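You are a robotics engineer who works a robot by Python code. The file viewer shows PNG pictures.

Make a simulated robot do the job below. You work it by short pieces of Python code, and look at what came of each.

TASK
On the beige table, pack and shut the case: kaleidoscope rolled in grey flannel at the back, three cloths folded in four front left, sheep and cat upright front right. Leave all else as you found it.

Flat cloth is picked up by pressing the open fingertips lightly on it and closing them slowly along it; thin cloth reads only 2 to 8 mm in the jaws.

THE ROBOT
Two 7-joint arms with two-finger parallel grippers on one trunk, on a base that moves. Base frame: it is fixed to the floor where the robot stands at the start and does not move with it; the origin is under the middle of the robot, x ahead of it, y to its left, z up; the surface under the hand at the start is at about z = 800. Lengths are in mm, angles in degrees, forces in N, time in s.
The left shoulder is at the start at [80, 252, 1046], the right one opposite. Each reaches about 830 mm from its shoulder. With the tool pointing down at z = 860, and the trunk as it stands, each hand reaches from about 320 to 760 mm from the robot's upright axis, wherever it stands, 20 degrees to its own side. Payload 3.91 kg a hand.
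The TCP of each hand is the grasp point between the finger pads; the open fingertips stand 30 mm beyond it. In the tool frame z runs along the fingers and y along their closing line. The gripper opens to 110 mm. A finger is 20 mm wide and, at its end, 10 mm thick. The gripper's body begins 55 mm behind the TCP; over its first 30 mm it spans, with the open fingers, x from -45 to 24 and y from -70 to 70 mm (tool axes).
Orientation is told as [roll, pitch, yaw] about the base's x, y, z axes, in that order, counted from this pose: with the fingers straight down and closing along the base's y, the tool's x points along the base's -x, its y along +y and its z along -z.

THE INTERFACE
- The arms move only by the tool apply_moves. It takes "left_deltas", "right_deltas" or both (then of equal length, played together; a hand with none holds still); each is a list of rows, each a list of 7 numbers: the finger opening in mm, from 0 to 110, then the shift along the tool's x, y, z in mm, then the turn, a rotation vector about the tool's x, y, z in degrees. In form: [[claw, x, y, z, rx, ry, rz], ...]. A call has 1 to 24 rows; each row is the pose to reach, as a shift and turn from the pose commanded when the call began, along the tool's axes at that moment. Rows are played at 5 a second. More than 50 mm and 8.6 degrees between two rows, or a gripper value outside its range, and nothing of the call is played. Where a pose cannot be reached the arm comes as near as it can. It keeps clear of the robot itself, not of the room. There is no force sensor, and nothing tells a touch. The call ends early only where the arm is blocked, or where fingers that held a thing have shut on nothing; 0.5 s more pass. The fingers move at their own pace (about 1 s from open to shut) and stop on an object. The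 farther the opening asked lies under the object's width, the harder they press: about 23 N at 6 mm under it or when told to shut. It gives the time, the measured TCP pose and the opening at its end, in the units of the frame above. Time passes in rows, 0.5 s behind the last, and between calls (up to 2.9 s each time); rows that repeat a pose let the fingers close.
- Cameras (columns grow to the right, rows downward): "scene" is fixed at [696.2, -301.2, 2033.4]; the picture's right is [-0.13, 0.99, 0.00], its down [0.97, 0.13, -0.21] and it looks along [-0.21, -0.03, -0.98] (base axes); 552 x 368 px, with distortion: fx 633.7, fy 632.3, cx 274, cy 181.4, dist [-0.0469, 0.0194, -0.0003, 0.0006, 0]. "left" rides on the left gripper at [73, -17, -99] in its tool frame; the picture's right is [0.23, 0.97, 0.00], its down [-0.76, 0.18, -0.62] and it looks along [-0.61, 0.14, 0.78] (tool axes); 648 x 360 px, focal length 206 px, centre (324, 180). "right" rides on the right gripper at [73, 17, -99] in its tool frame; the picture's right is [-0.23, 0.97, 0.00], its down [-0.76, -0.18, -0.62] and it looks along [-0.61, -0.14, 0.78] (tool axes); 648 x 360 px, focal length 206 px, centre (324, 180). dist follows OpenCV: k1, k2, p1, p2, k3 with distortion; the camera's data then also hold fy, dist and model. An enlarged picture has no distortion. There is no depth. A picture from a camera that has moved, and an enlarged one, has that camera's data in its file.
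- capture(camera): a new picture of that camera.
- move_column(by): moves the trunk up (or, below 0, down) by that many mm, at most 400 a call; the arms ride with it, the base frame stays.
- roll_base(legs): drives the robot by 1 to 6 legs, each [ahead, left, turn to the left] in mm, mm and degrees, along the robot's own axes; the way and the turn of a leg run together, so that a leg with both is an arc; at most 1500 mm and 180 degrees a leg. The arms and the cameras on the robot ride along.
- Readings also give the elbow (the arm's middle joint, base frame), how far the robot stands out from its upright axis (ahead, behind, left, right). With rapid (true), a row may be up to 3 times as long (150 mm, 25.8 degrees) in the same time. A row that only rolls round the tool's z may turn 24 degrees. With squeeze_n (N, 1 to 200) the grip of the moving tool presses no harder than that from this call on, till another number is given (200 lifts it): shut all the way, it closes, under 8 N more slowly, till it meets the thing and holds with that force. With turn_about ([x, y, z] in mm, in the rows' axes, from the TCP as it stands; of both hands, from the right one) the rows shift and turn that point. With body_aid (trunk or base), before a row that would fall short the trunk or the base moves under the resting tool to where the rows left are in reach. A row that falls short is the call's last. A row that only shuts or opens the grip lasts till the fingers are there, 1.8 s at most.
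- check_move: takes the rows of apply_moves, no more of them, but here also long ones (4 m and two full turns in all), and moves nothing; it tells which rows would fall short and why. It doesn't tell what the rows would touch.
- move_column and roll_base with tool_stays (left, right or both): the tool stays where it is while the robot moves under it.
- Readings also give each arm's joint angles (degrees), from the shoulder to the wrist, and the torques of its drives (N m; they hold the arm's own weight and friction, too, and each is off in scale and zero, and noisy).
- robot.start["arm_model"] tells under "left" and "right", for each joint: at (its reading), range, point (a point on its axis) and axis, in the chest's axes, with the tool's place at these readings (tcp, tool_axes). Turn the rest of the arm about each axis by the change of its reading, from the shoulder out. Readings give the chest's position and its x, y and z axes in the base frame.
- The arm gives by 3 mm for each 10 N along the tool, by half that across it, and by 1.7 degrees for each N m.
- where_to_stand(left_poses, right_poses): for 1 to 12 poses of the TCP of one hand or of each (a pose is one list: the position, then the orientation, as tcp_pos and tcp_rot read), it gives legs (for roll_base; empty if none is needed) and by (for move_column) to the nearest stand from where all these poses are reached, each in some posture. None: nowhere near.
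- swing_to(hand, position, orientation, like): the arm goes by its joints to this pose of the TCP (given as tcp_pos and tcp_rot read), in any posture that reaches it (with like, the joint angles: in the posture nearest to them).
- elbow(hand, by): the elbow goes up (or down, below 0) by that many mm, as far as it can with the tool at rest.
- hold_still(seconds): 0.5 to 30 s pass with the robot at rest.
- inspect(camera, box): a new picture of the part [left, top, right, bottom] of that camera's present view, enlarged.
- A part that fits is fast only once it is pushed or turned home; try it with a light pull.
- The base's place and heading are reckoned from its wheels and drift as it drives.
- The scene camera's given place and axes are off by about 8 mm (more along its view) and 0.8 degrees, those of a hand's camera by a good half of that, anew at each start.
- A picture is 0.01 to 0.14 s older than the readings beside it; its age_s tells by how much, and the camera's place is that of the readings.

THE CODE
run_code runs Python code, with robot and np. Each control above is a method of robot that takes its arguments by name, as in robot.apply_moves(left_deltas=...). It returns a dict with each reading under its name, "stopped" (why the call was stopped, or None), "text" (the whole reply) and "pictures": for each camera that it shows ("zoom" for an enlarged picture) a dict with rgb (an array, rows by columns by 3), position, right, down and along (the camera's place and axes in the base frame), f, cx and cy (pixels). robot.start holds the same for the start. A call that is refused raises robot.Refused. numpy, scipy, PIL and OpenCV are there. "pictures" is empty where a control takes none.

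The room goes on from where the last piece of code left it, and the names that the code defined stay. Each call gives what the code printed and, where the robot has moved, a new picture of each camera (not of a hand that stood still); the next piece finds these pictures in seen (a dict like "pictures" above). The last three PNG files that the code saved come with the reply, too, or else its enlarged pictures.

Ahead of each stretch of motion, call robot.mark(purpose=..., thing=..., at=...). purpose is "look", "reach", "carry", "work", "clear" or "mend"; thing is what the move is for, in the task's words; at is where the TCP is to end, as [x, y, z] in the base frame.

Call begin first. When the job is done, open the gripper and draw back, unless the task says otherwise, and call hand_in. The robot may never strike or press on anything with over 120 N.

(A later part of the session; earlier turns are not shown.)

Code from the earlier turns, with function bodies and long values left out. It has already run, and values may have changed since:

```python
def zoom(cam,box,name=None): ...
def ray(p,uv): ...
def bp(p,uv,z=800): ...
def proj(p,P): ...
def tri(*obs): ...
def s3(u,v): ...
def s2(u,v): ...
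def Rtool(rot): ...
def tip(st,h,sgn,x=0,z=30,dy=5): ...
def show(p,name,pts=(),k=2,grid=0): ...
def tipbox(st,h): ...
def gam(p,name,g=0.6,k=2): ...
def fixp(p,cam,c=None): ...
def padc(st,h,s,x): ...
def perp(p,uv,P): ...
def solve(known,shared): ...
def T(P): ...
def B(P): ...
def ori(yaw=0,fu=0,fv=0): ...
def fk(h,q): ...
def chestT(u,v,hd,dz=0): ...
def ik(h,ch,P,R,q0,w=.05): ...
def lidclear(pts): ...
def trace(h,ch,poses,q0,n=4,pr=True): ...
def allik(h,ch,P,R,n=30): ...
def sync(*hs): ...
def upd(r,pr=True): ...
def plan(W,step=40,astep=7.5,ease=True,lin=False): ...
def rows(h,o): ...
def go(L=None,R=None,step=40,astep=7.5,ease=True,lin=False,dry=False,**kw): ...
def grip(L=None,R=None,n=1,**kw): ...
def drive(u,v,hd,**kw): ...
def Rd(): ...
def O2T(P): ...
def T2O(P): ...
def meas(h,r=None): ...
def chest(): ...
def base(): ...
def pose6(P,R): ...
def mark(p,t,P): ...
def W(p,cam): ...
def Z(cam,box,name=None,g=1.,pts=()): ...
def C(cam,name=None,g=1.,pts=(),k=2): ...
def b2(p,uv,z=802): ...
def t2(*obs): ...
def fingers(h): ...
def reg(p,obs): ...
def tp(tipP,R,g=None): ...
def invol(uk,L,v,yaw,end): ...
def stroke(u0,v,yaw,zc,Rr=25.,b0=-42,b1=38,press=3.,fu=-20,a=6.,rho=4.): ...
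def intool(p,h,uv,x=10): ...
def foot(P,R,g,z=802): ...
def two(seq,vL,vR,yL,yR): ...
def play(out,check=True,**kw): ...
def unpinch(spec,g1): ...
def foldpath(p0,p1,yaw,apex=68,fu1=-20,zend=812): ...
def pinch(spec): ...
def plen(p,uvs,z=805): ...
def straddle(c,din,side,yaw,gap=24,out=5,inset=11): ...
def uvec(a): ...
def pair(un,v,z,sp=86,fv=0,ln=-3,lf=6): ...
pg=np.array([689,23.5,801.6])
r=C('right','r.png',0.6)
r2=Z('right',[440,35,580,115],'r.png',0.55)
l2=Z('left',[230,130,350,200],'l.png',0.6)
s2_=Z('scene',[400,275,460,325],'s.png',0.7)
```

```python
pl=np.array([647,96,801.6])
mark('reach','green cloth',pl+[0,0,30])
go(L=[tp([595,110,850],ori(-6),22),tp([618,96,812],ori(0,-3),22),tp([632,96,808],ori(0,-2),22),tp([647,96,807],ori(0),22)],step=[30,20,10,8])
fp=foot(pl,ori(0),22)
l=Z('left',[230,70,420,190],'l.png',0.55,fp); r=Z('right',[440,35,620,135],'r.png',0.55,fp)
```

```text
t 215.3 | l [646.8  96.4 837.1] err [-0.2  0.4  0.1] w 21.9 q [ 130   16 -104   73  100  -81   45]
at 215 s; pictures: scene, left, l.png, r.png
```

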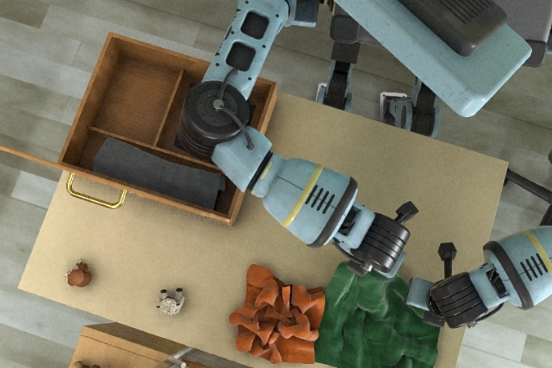

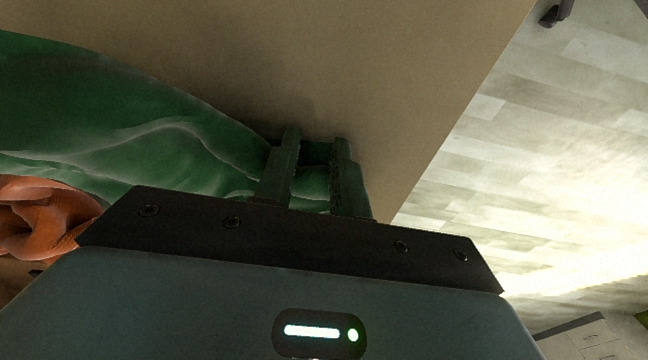

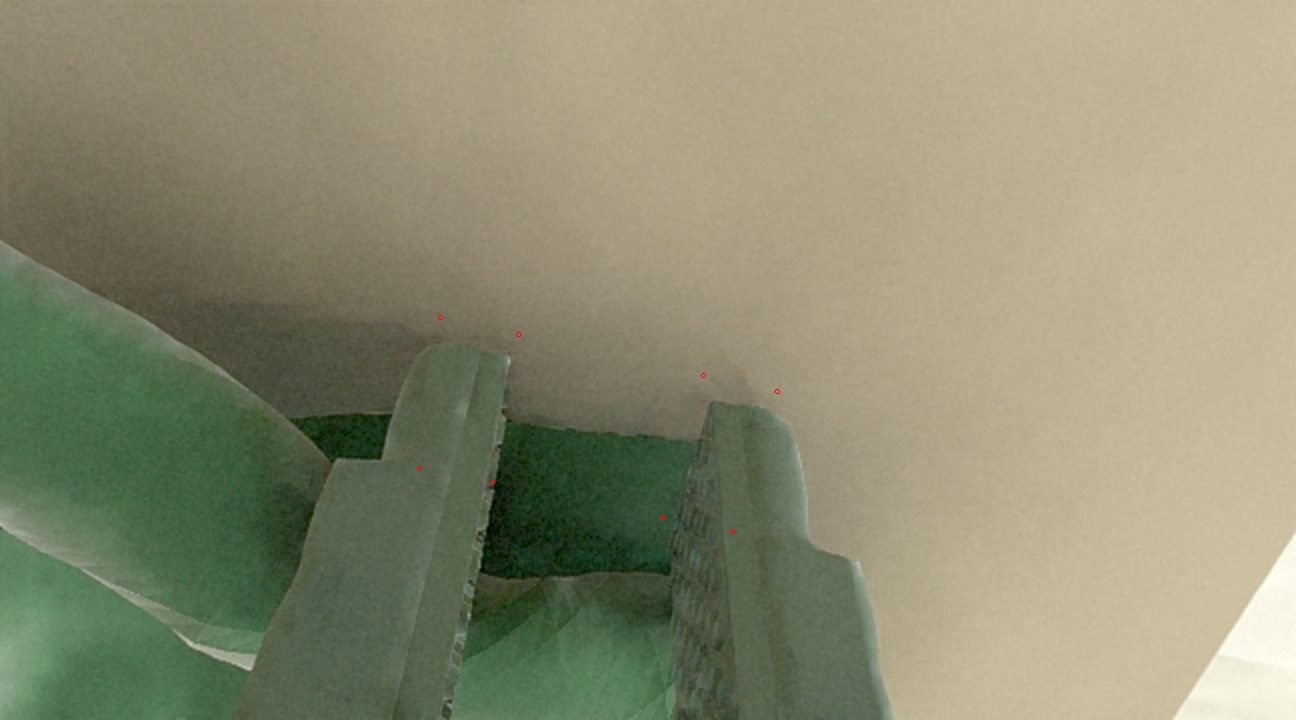

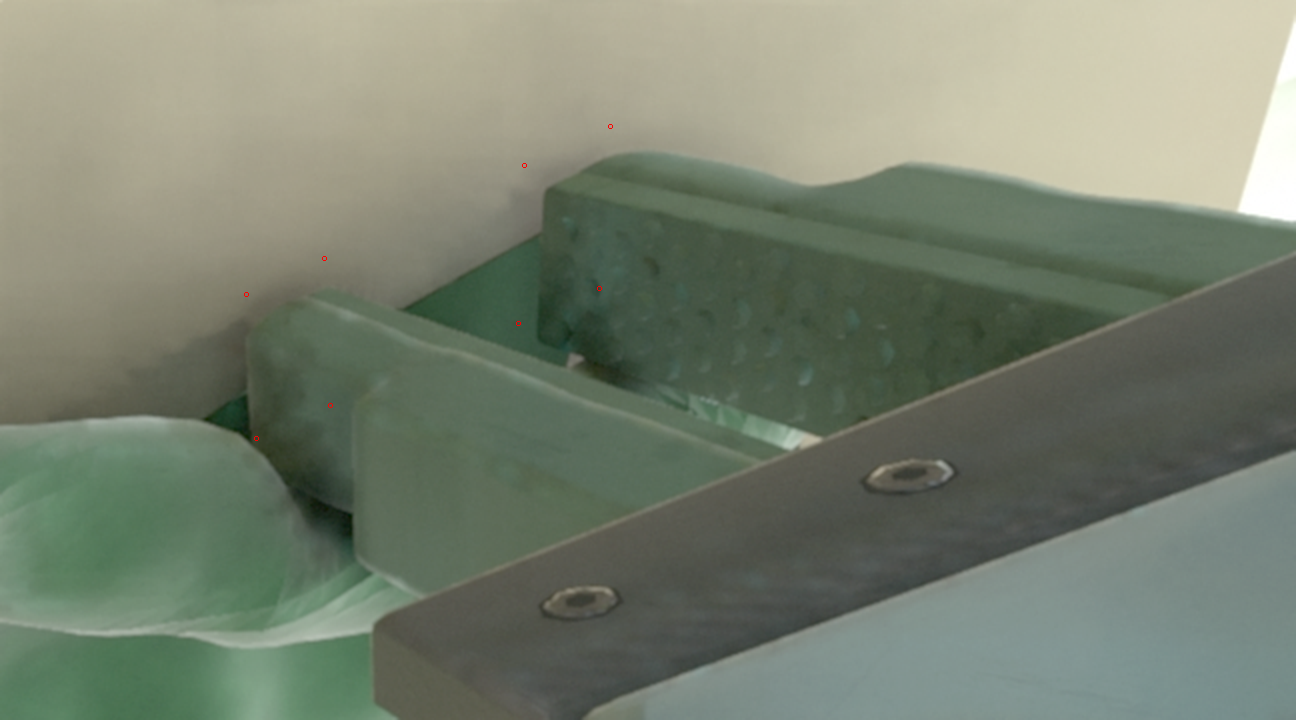

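```python
for uv in [(540,235),(405,308),(245,395),(570,355),(585,358)]: print(uv,b2(r,uv,802).round(0))
for uv in [(290,418),(505,421),(695,438),(575,578)]: print(uv,b2(l,uv,802).round(0))
r3=Z('right',[490,55,550,105],'r.png',0.5,fp)
l3=Z('left',[300,120,380,190],'l.png',0.4,fp)
```

```text
(540, 235) [647. 109. 802.]
(405, 308) [648.  94. 802.]
(245, 395) [650.  75. 802.]
(570, 355) [664. 113. 802.]
(585, 358) [666. 115. 802.]
(290, 418) [654.  60. 802.]
(505, 421) [648.  85. 802.]
(695, 438) [645. 108. 802.]
(575, 578) [669.  98. 802.]
at 215 s; pictures: r.png, l.png
```

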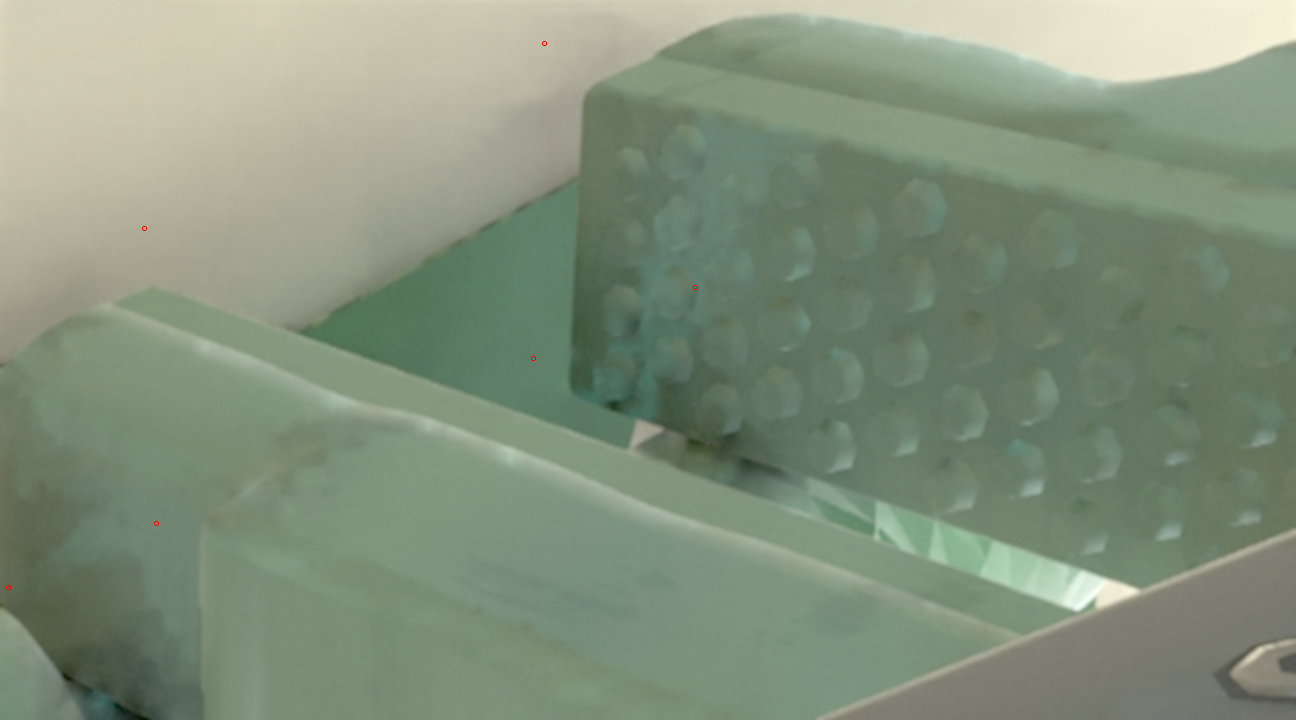

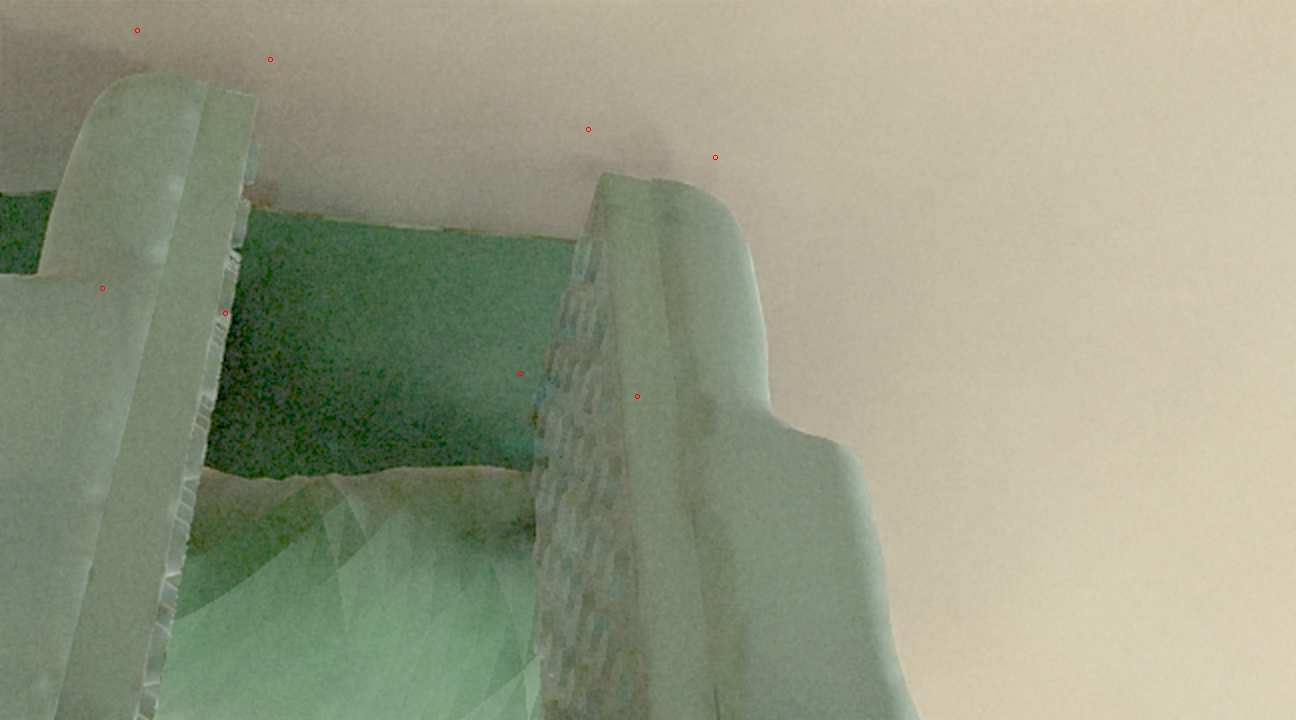

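```python
pl=np.array([651,95,801.4])
go(L=[tp(pl+[0,0,3.5],ori(0)),tp(pl,ori(0))],step=[6,5])
mark('work','green cloth',[600,115,910])
pinch({'left':[0,4,0]})
go(L=[tp([646,101,820],ori(0)),tp([615,118,880],ori(0))],R=[tp([605,-59,884],ori(-12)),tp([595,-64,895],ori(-4))],step=[12,25])
s=Z('scene',[310,220,490,368],'s.png',0.7); l=C('left','l.png',0.55); r=C('right','r.png',0.6)
```

```text
t 216.0 | l [650.6  95.  834.4] err [-0.4 -0.   3. ] w 21.9 q [ 130   16 -104   72  100  -80   44]
t 217.8 | l [651.1  97.9 834.4] err [ 0.1 -1.1  3. ] w 0.0 q [ 130   16 -104   72   99  -80   44]
t 219.5 | l [614.7 118.3 909.9] err [-0.3  0.3 -0.1] w 0.0 q [ 139   23 -102   83  104  -85   48] | r [595.1 -64.  924.8] err [ 0.1 -0.  -0.2] w 1.6 q [ 141   20 -100   92  106  -85   84]
at 219 s; pictures: scene, right, left, s.png, l.png, r.png
```

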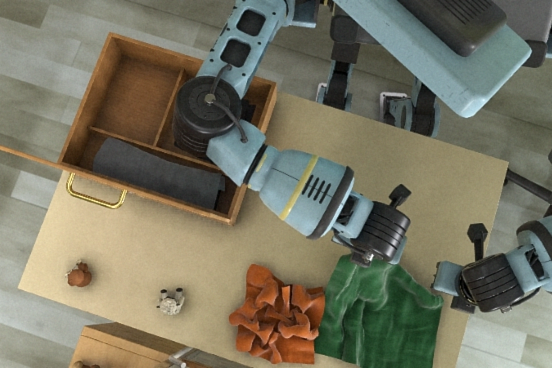

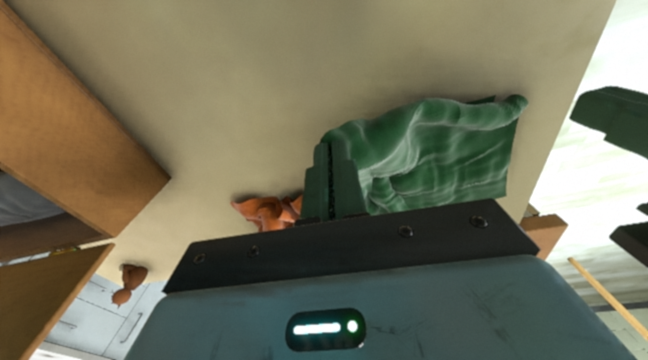

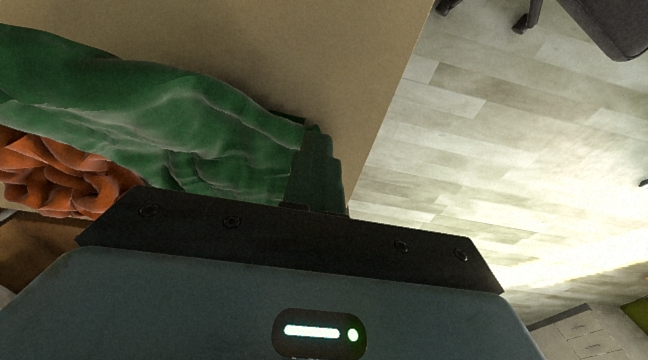

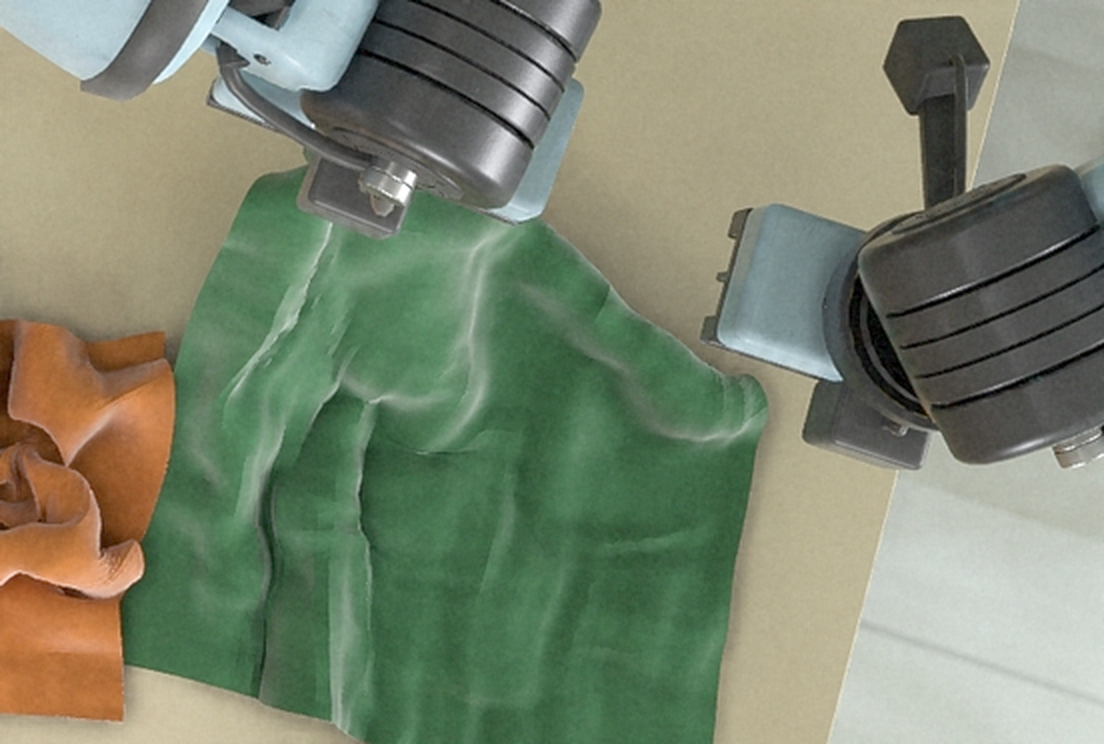

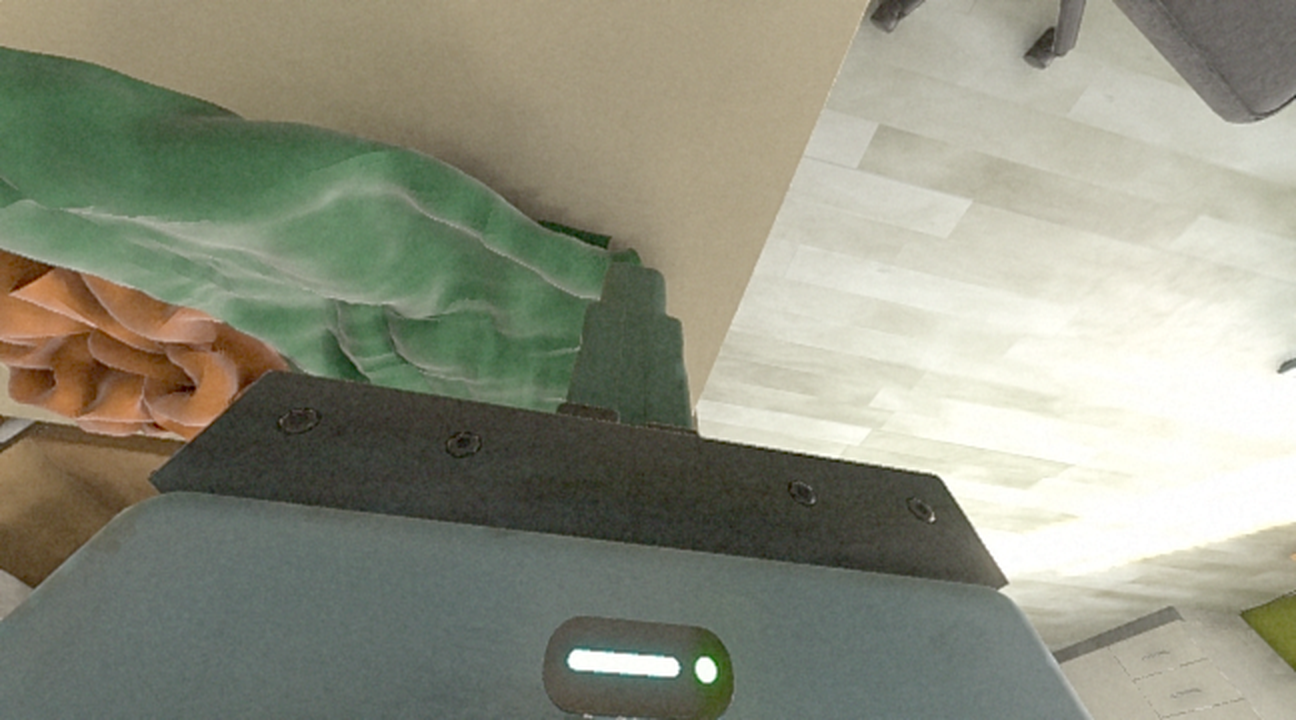

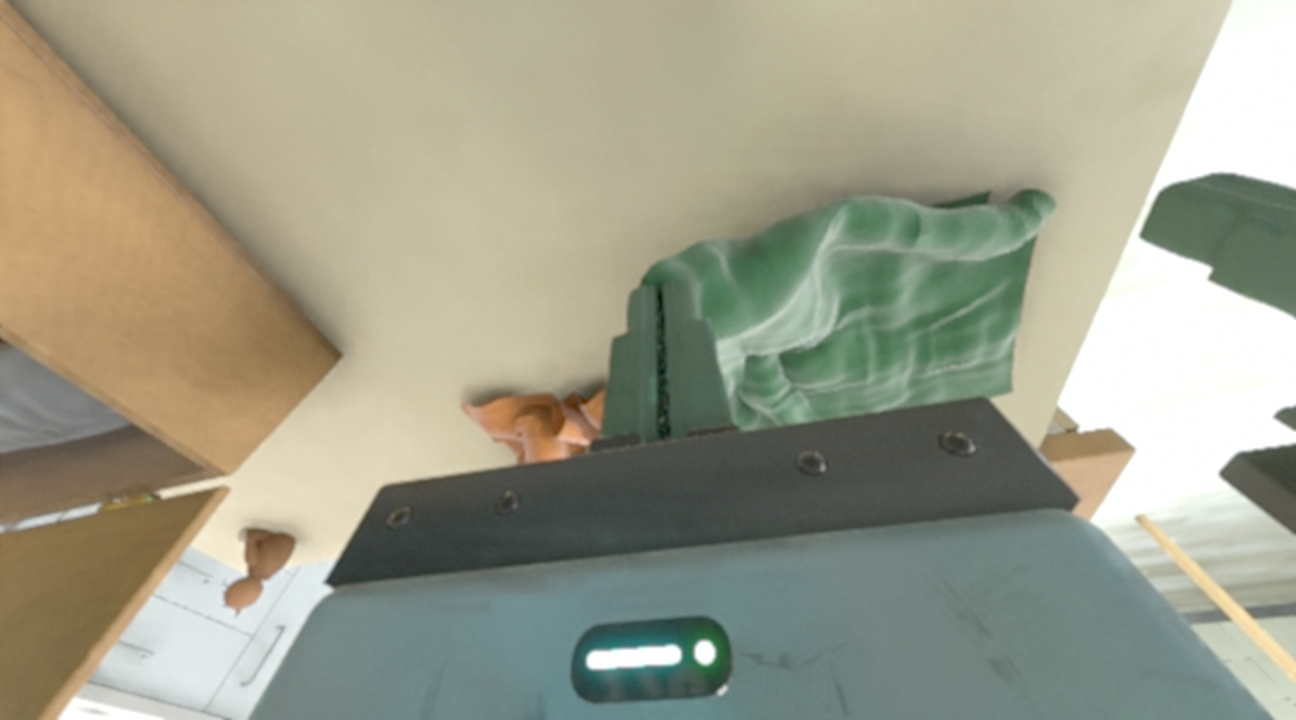

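```python
r2=Z('right',[420,75,550,150],'r.png',0.55); l2=Z('left',[230,80,350,150],'l.png',0.55); s2_=Z('scene',[400,275,460,325],'s.png',0.7)
```

```text
at 219 s; pictures: r.png, l.png, s.png
```

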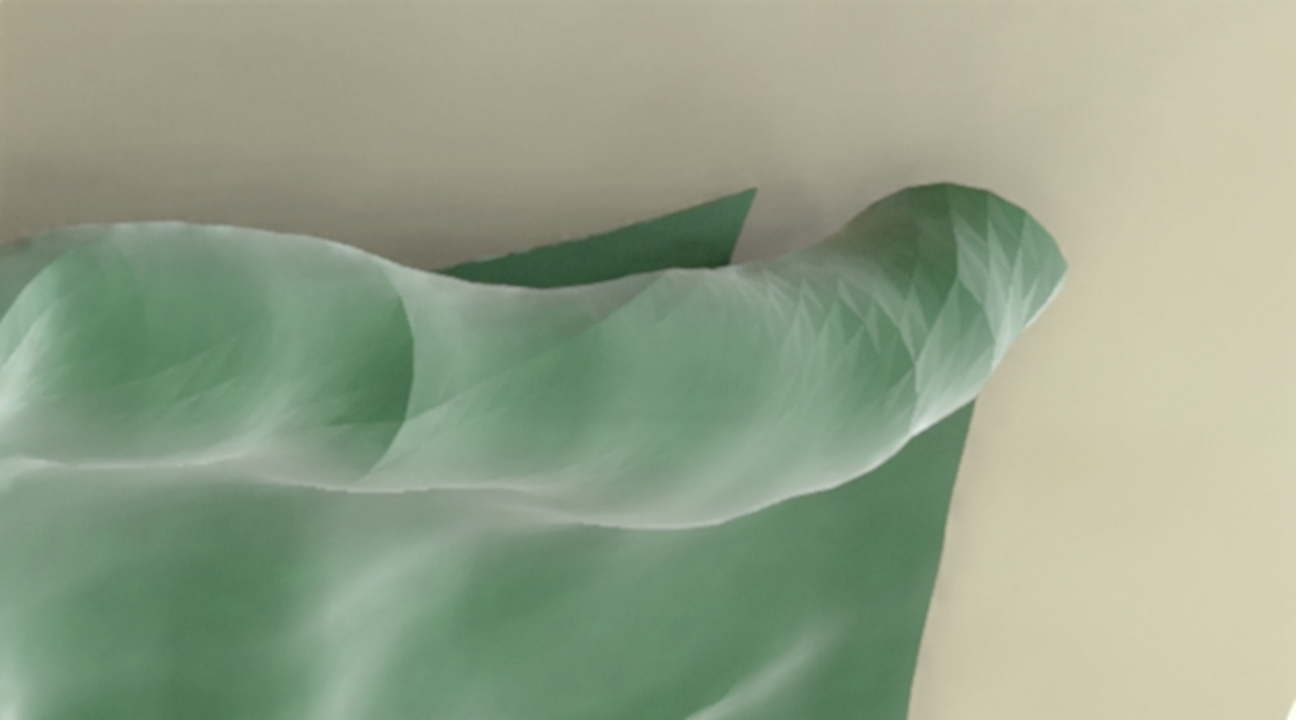

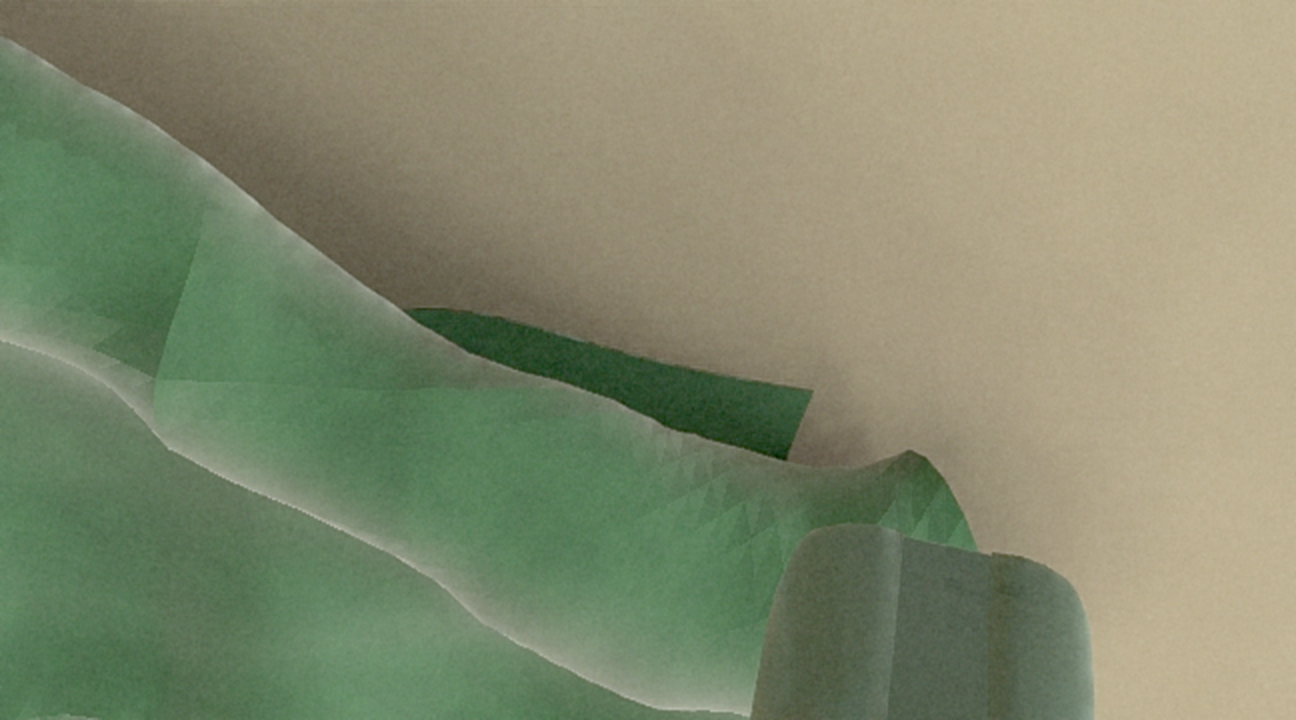

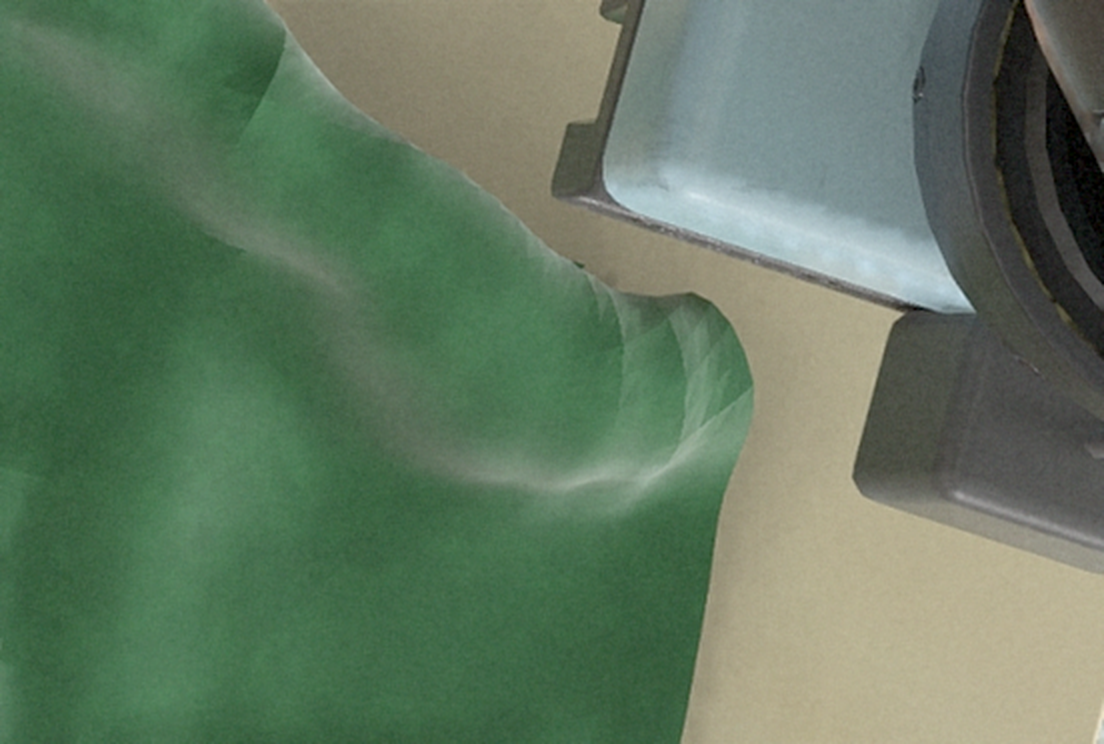

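```python
print(t2((l2,(812,390)),(r2,(757,187))))
print('roll end',t2((l2,(910,451)),(r2,(945,183))),t2((s2_,(692,292)),(r2,(945,183))), t2((s2_,(753,388)),(r2,(1067,266))))
for uv in [(812,390),(787,458),(600,345),(480,313),(408,310)]: print(uv,b2(l2,uv,803).round(0))
print('far-left',b2(r,(1012,392),803), 'far-right?',b2(s,(124,665),803),b2(s,(260,697),803))
print(meas('right')[0])
```

```text
(array([630.3, 107.2, 801.2]), [0.7, 0.7])
roll end (array([629.5, 117.6, 812.9]), [0.8, 0.8]) (array([628.6, 117.1, 815.1]), [1.2, 1.2]) (array([638.3, 126.5, 821. ]), [1.0, 1.0])
(812, 390) [629. 107. 803.]
(787, 458) [636. 106. 803.]
(600, 345) [629.  86. 803.]
(480, 313) [629.  74. 803.]
(408, 310) [630.  67. 803.]
far-left [792.  148.5 803. ] far-right? [805.1 -74.8 803. ] [800.2 -22.5 803. ]
[595.1 -64.  924.8]
at 219 s; pictures: none, as the robot has not moved
```

```python
pl=np.array([652,86,801.4])
mark('mend','green cloth',pl+[0,0,30])
go(L=[tp([606,100,840],ori(0,-2),24),tp([612,86,811],ori(0,-3),24),tp([630,86,808],ori(0,-2),24),tp([652,86,807.5],ori(0),24)],step=[30,18,10,8])
fp=foot(pl,ori(0),24)
l=Z('left',[250,100,400,190],'l.png',0.5,fp); r=Z('right',[430,75,560,150],'r.png',0.5,fp)
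```

```text
t 221.8 | l [652.   86.1 837.7] err [0.  0.1 0.2] w 24.0 q [ 130   15 -104   71  100  -81   45]
at 222 s; pictures: scene, left, l.png, r.png
```

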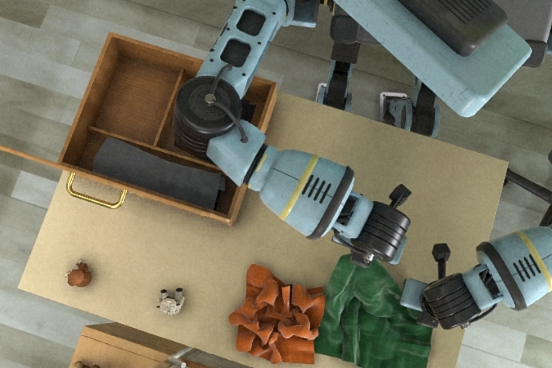

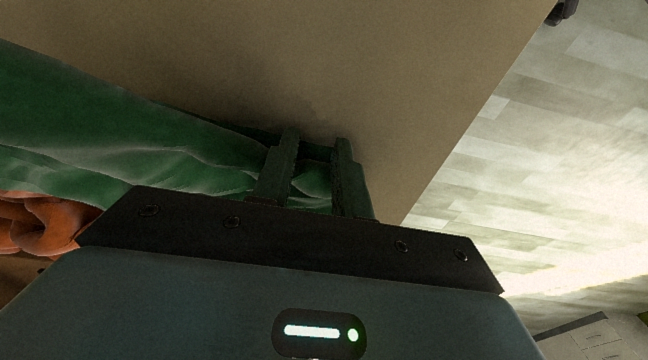

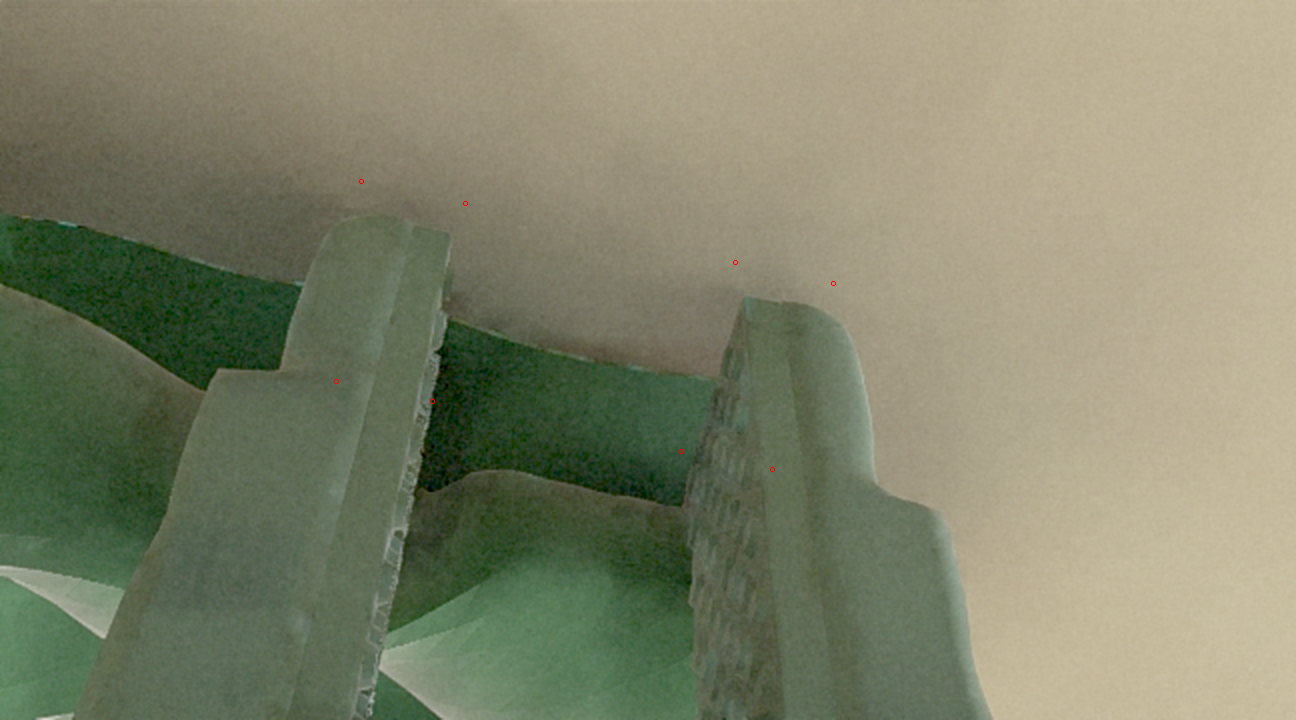

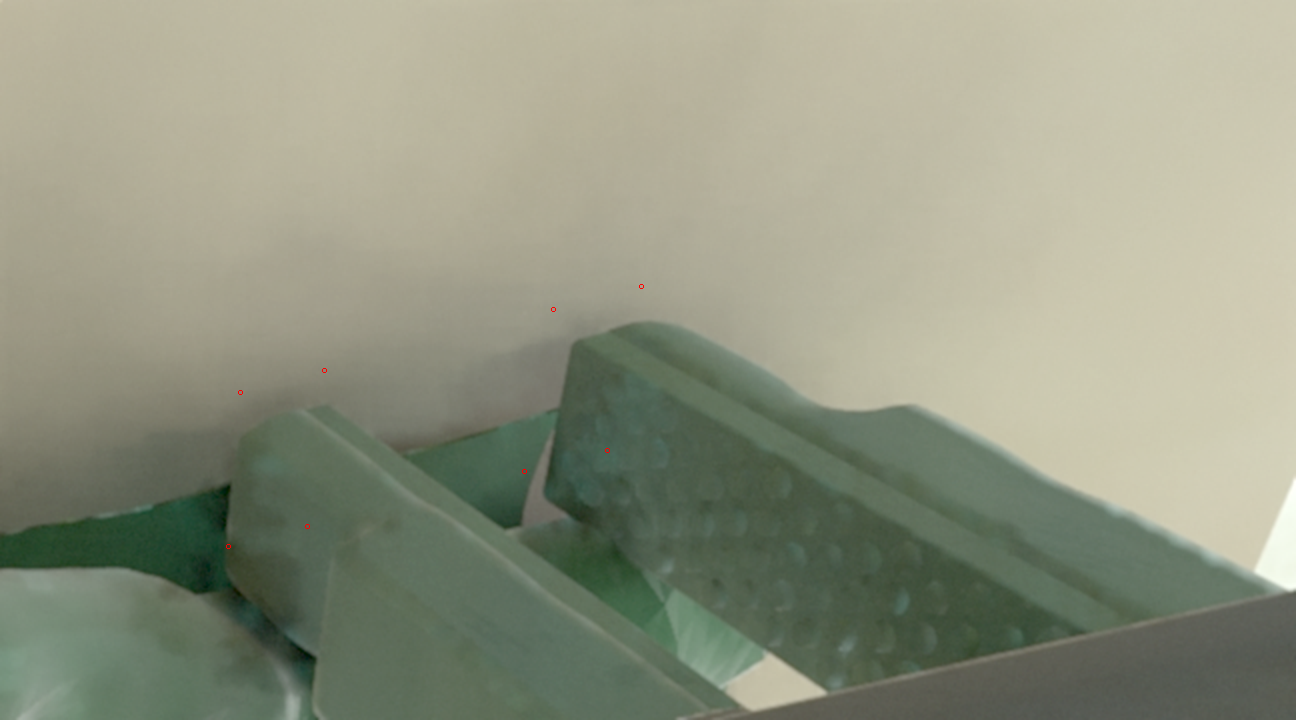

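```python
pl=np.array([653,80,801.4])
go(L=[tp([652.5,80,806.5],ori(0)),tp(pl,ori(0))],step=[7,5])
go(L=[tp(pl+[-40,0,0],ori(0))],R=[tp([585,-58,875],ori(-2))],step=9)
pl=pl+[-40,0,0]; fp=foot(pl,ori(0),24)
l=Z('left',[230,90,420,200],'l.png',0.5,fp); r=Z('right',[420,55,600,160],'r.png',0.5,fp)
```

```text
t 222.6 | l [652.8  79.8 834.6] err [-0.2 -0.2  3.2] w 24.0 q [ 130   14 -104   70  100  -80   45]
t 224.2 | l [614.2  79.9 834. ] err [ 1.2 -0.1  2.6] w 24.0 q [ 132   18 -106   83  100  -78   53] | r [584.9 -57.9 905.3] err [-0.1  0.1  0.3] w 1.6 q [ 139   20 -101   94  104  -84   84]
at 224 s; pictures: scene, right, left, l.png, r.png
```

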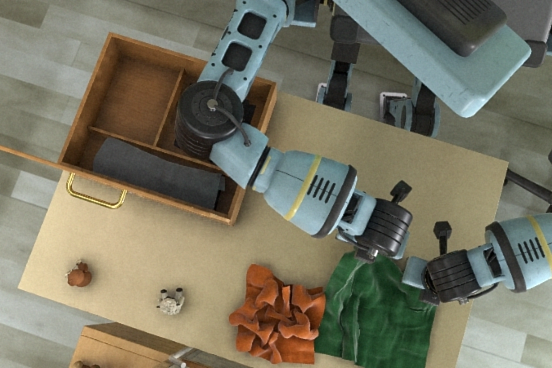

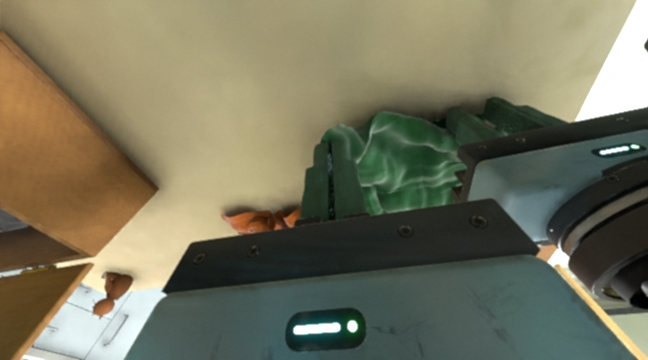

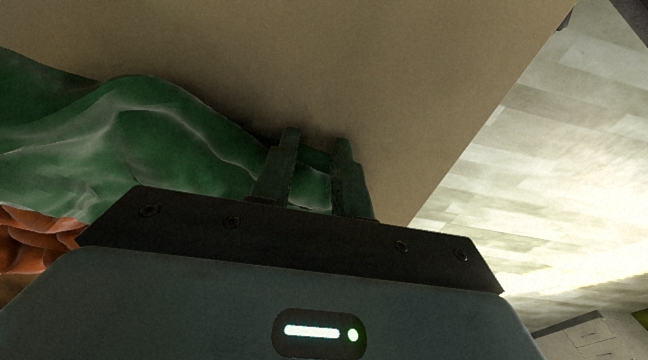

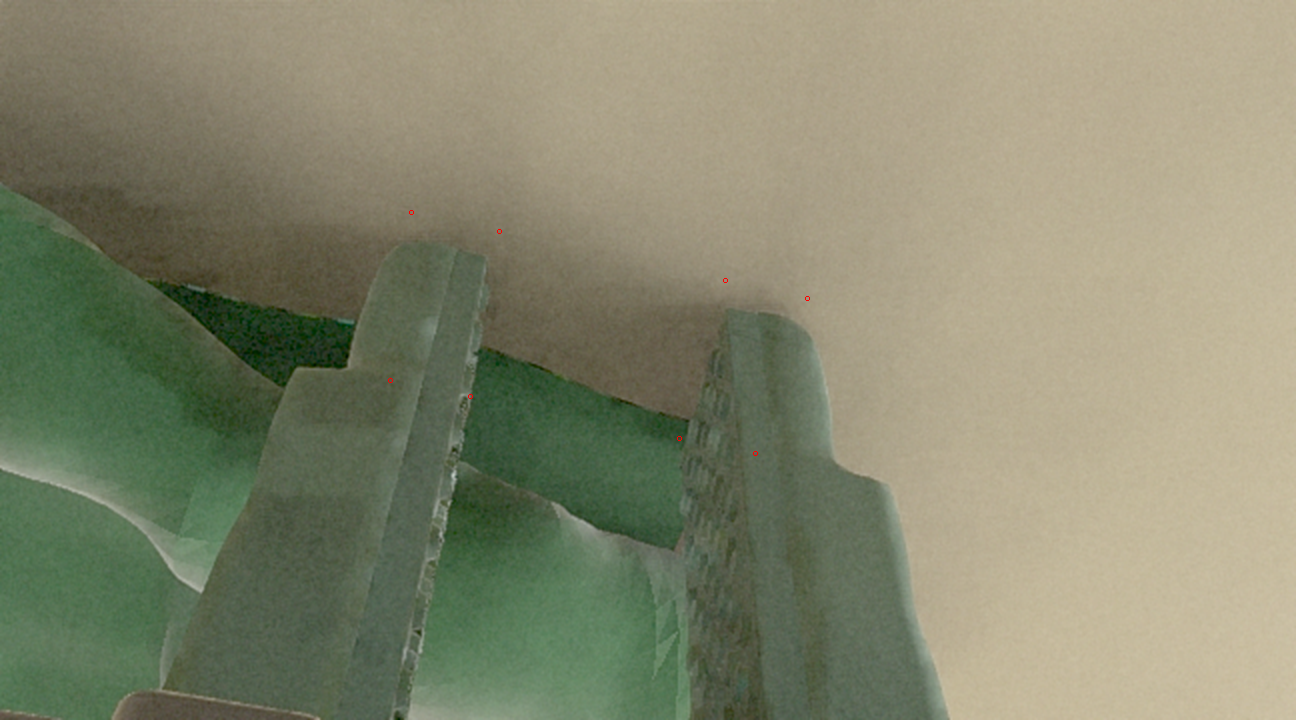

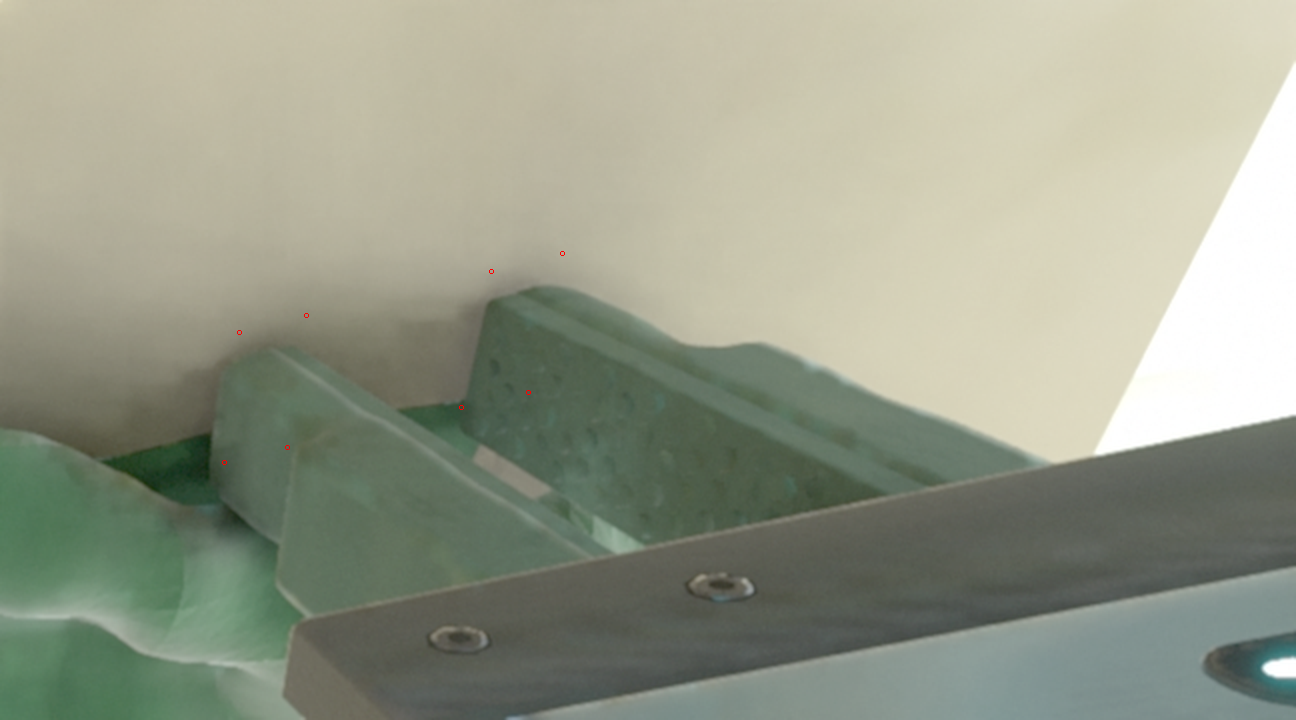

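```python
pinch({'left':[0,10,0]})
l=Z('left',[250,100,400,190],'l.png',0.5); r=Z('right',[420,70,560,150],'r.png',0.5)
```

```text
t 225.6 | l [613.7  89.  834. ] err [ 0.7 -1.   2.6] w 1.1 q [ 132   20 -106   84   99  -78   52]
at 226 s; pictures: scene, left, l.png, r.png
```

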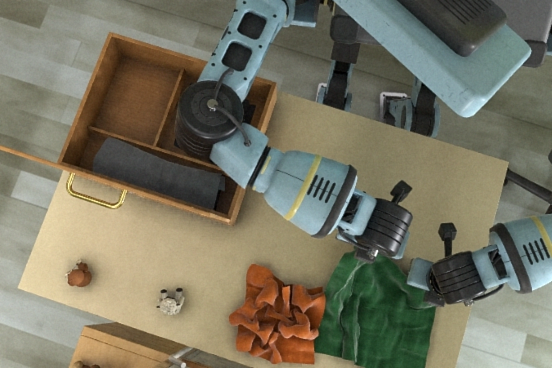

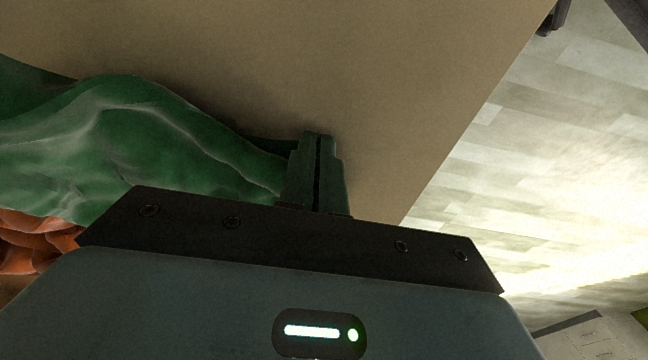

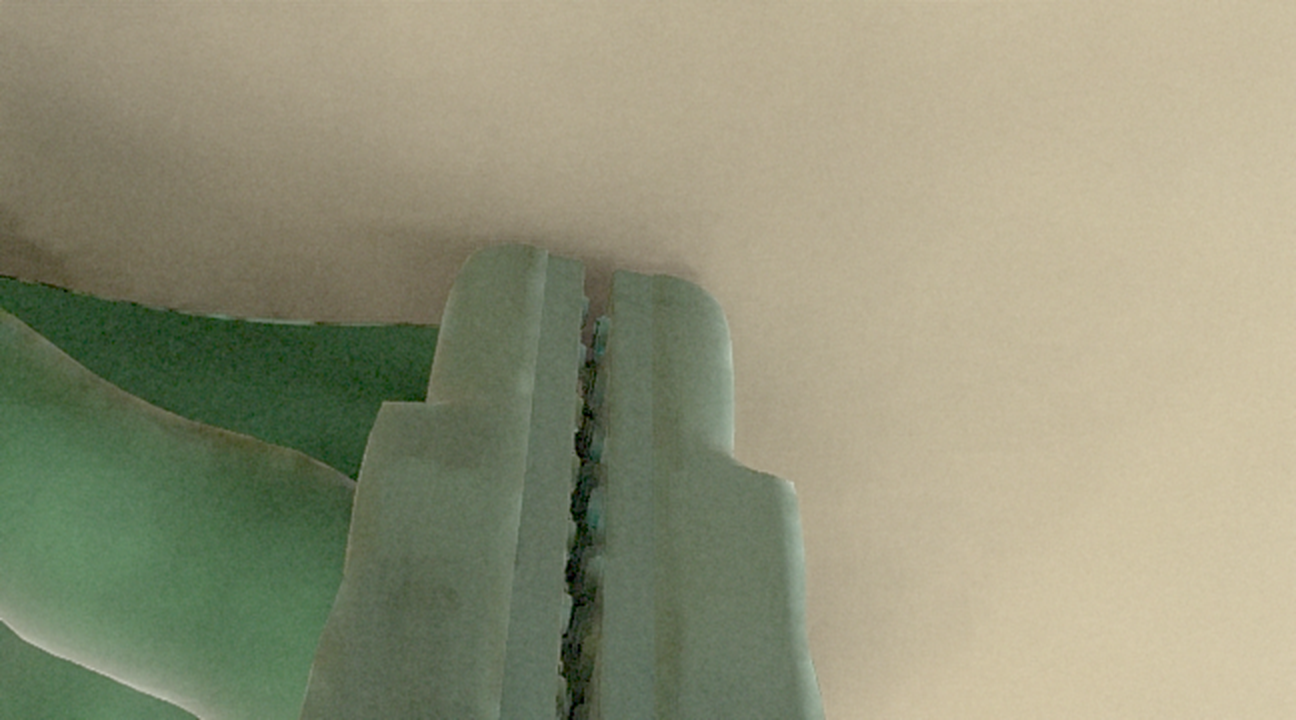

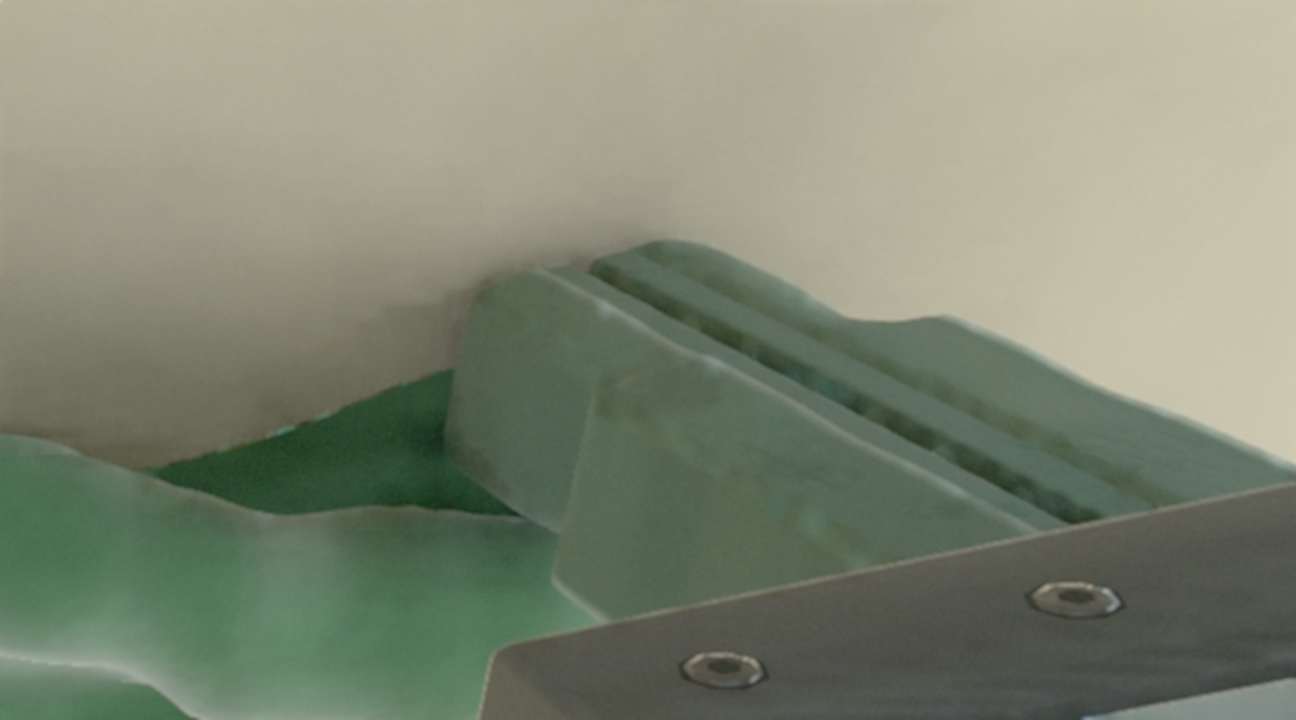

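```python
mark('work','green cloth',[560,100,960])
go(L=[tp([610,90,818],ori(0)),tp([590,98,870],ori(0)),tp([560,104,930],ori(0))],R=[tp([583,-58,880],ori(0)),tp([575,-62,900],ori(0)),tp([560,-68,930],ori(0))],step=[10,22,25])
s=Z('scene',[310,200,490,368],'s.png',0.7); l=C('left','l.png',0.55); r=C('right','r.png',0.6)
```

```text
t 227.7 | l [559.5 103.5 959.7] err [-0.5 -0.5 -0.3] w 0.5 q [144  27 -99  96 108 -89  57] | r [559.9 -68.5 960.5] err [-0.1 -0.5  0.5] w 1.6 q [145  22 -98  98 109 -88  85]
at 228 s; pictures: scene, right, left, s.png, l.png, r.png
```

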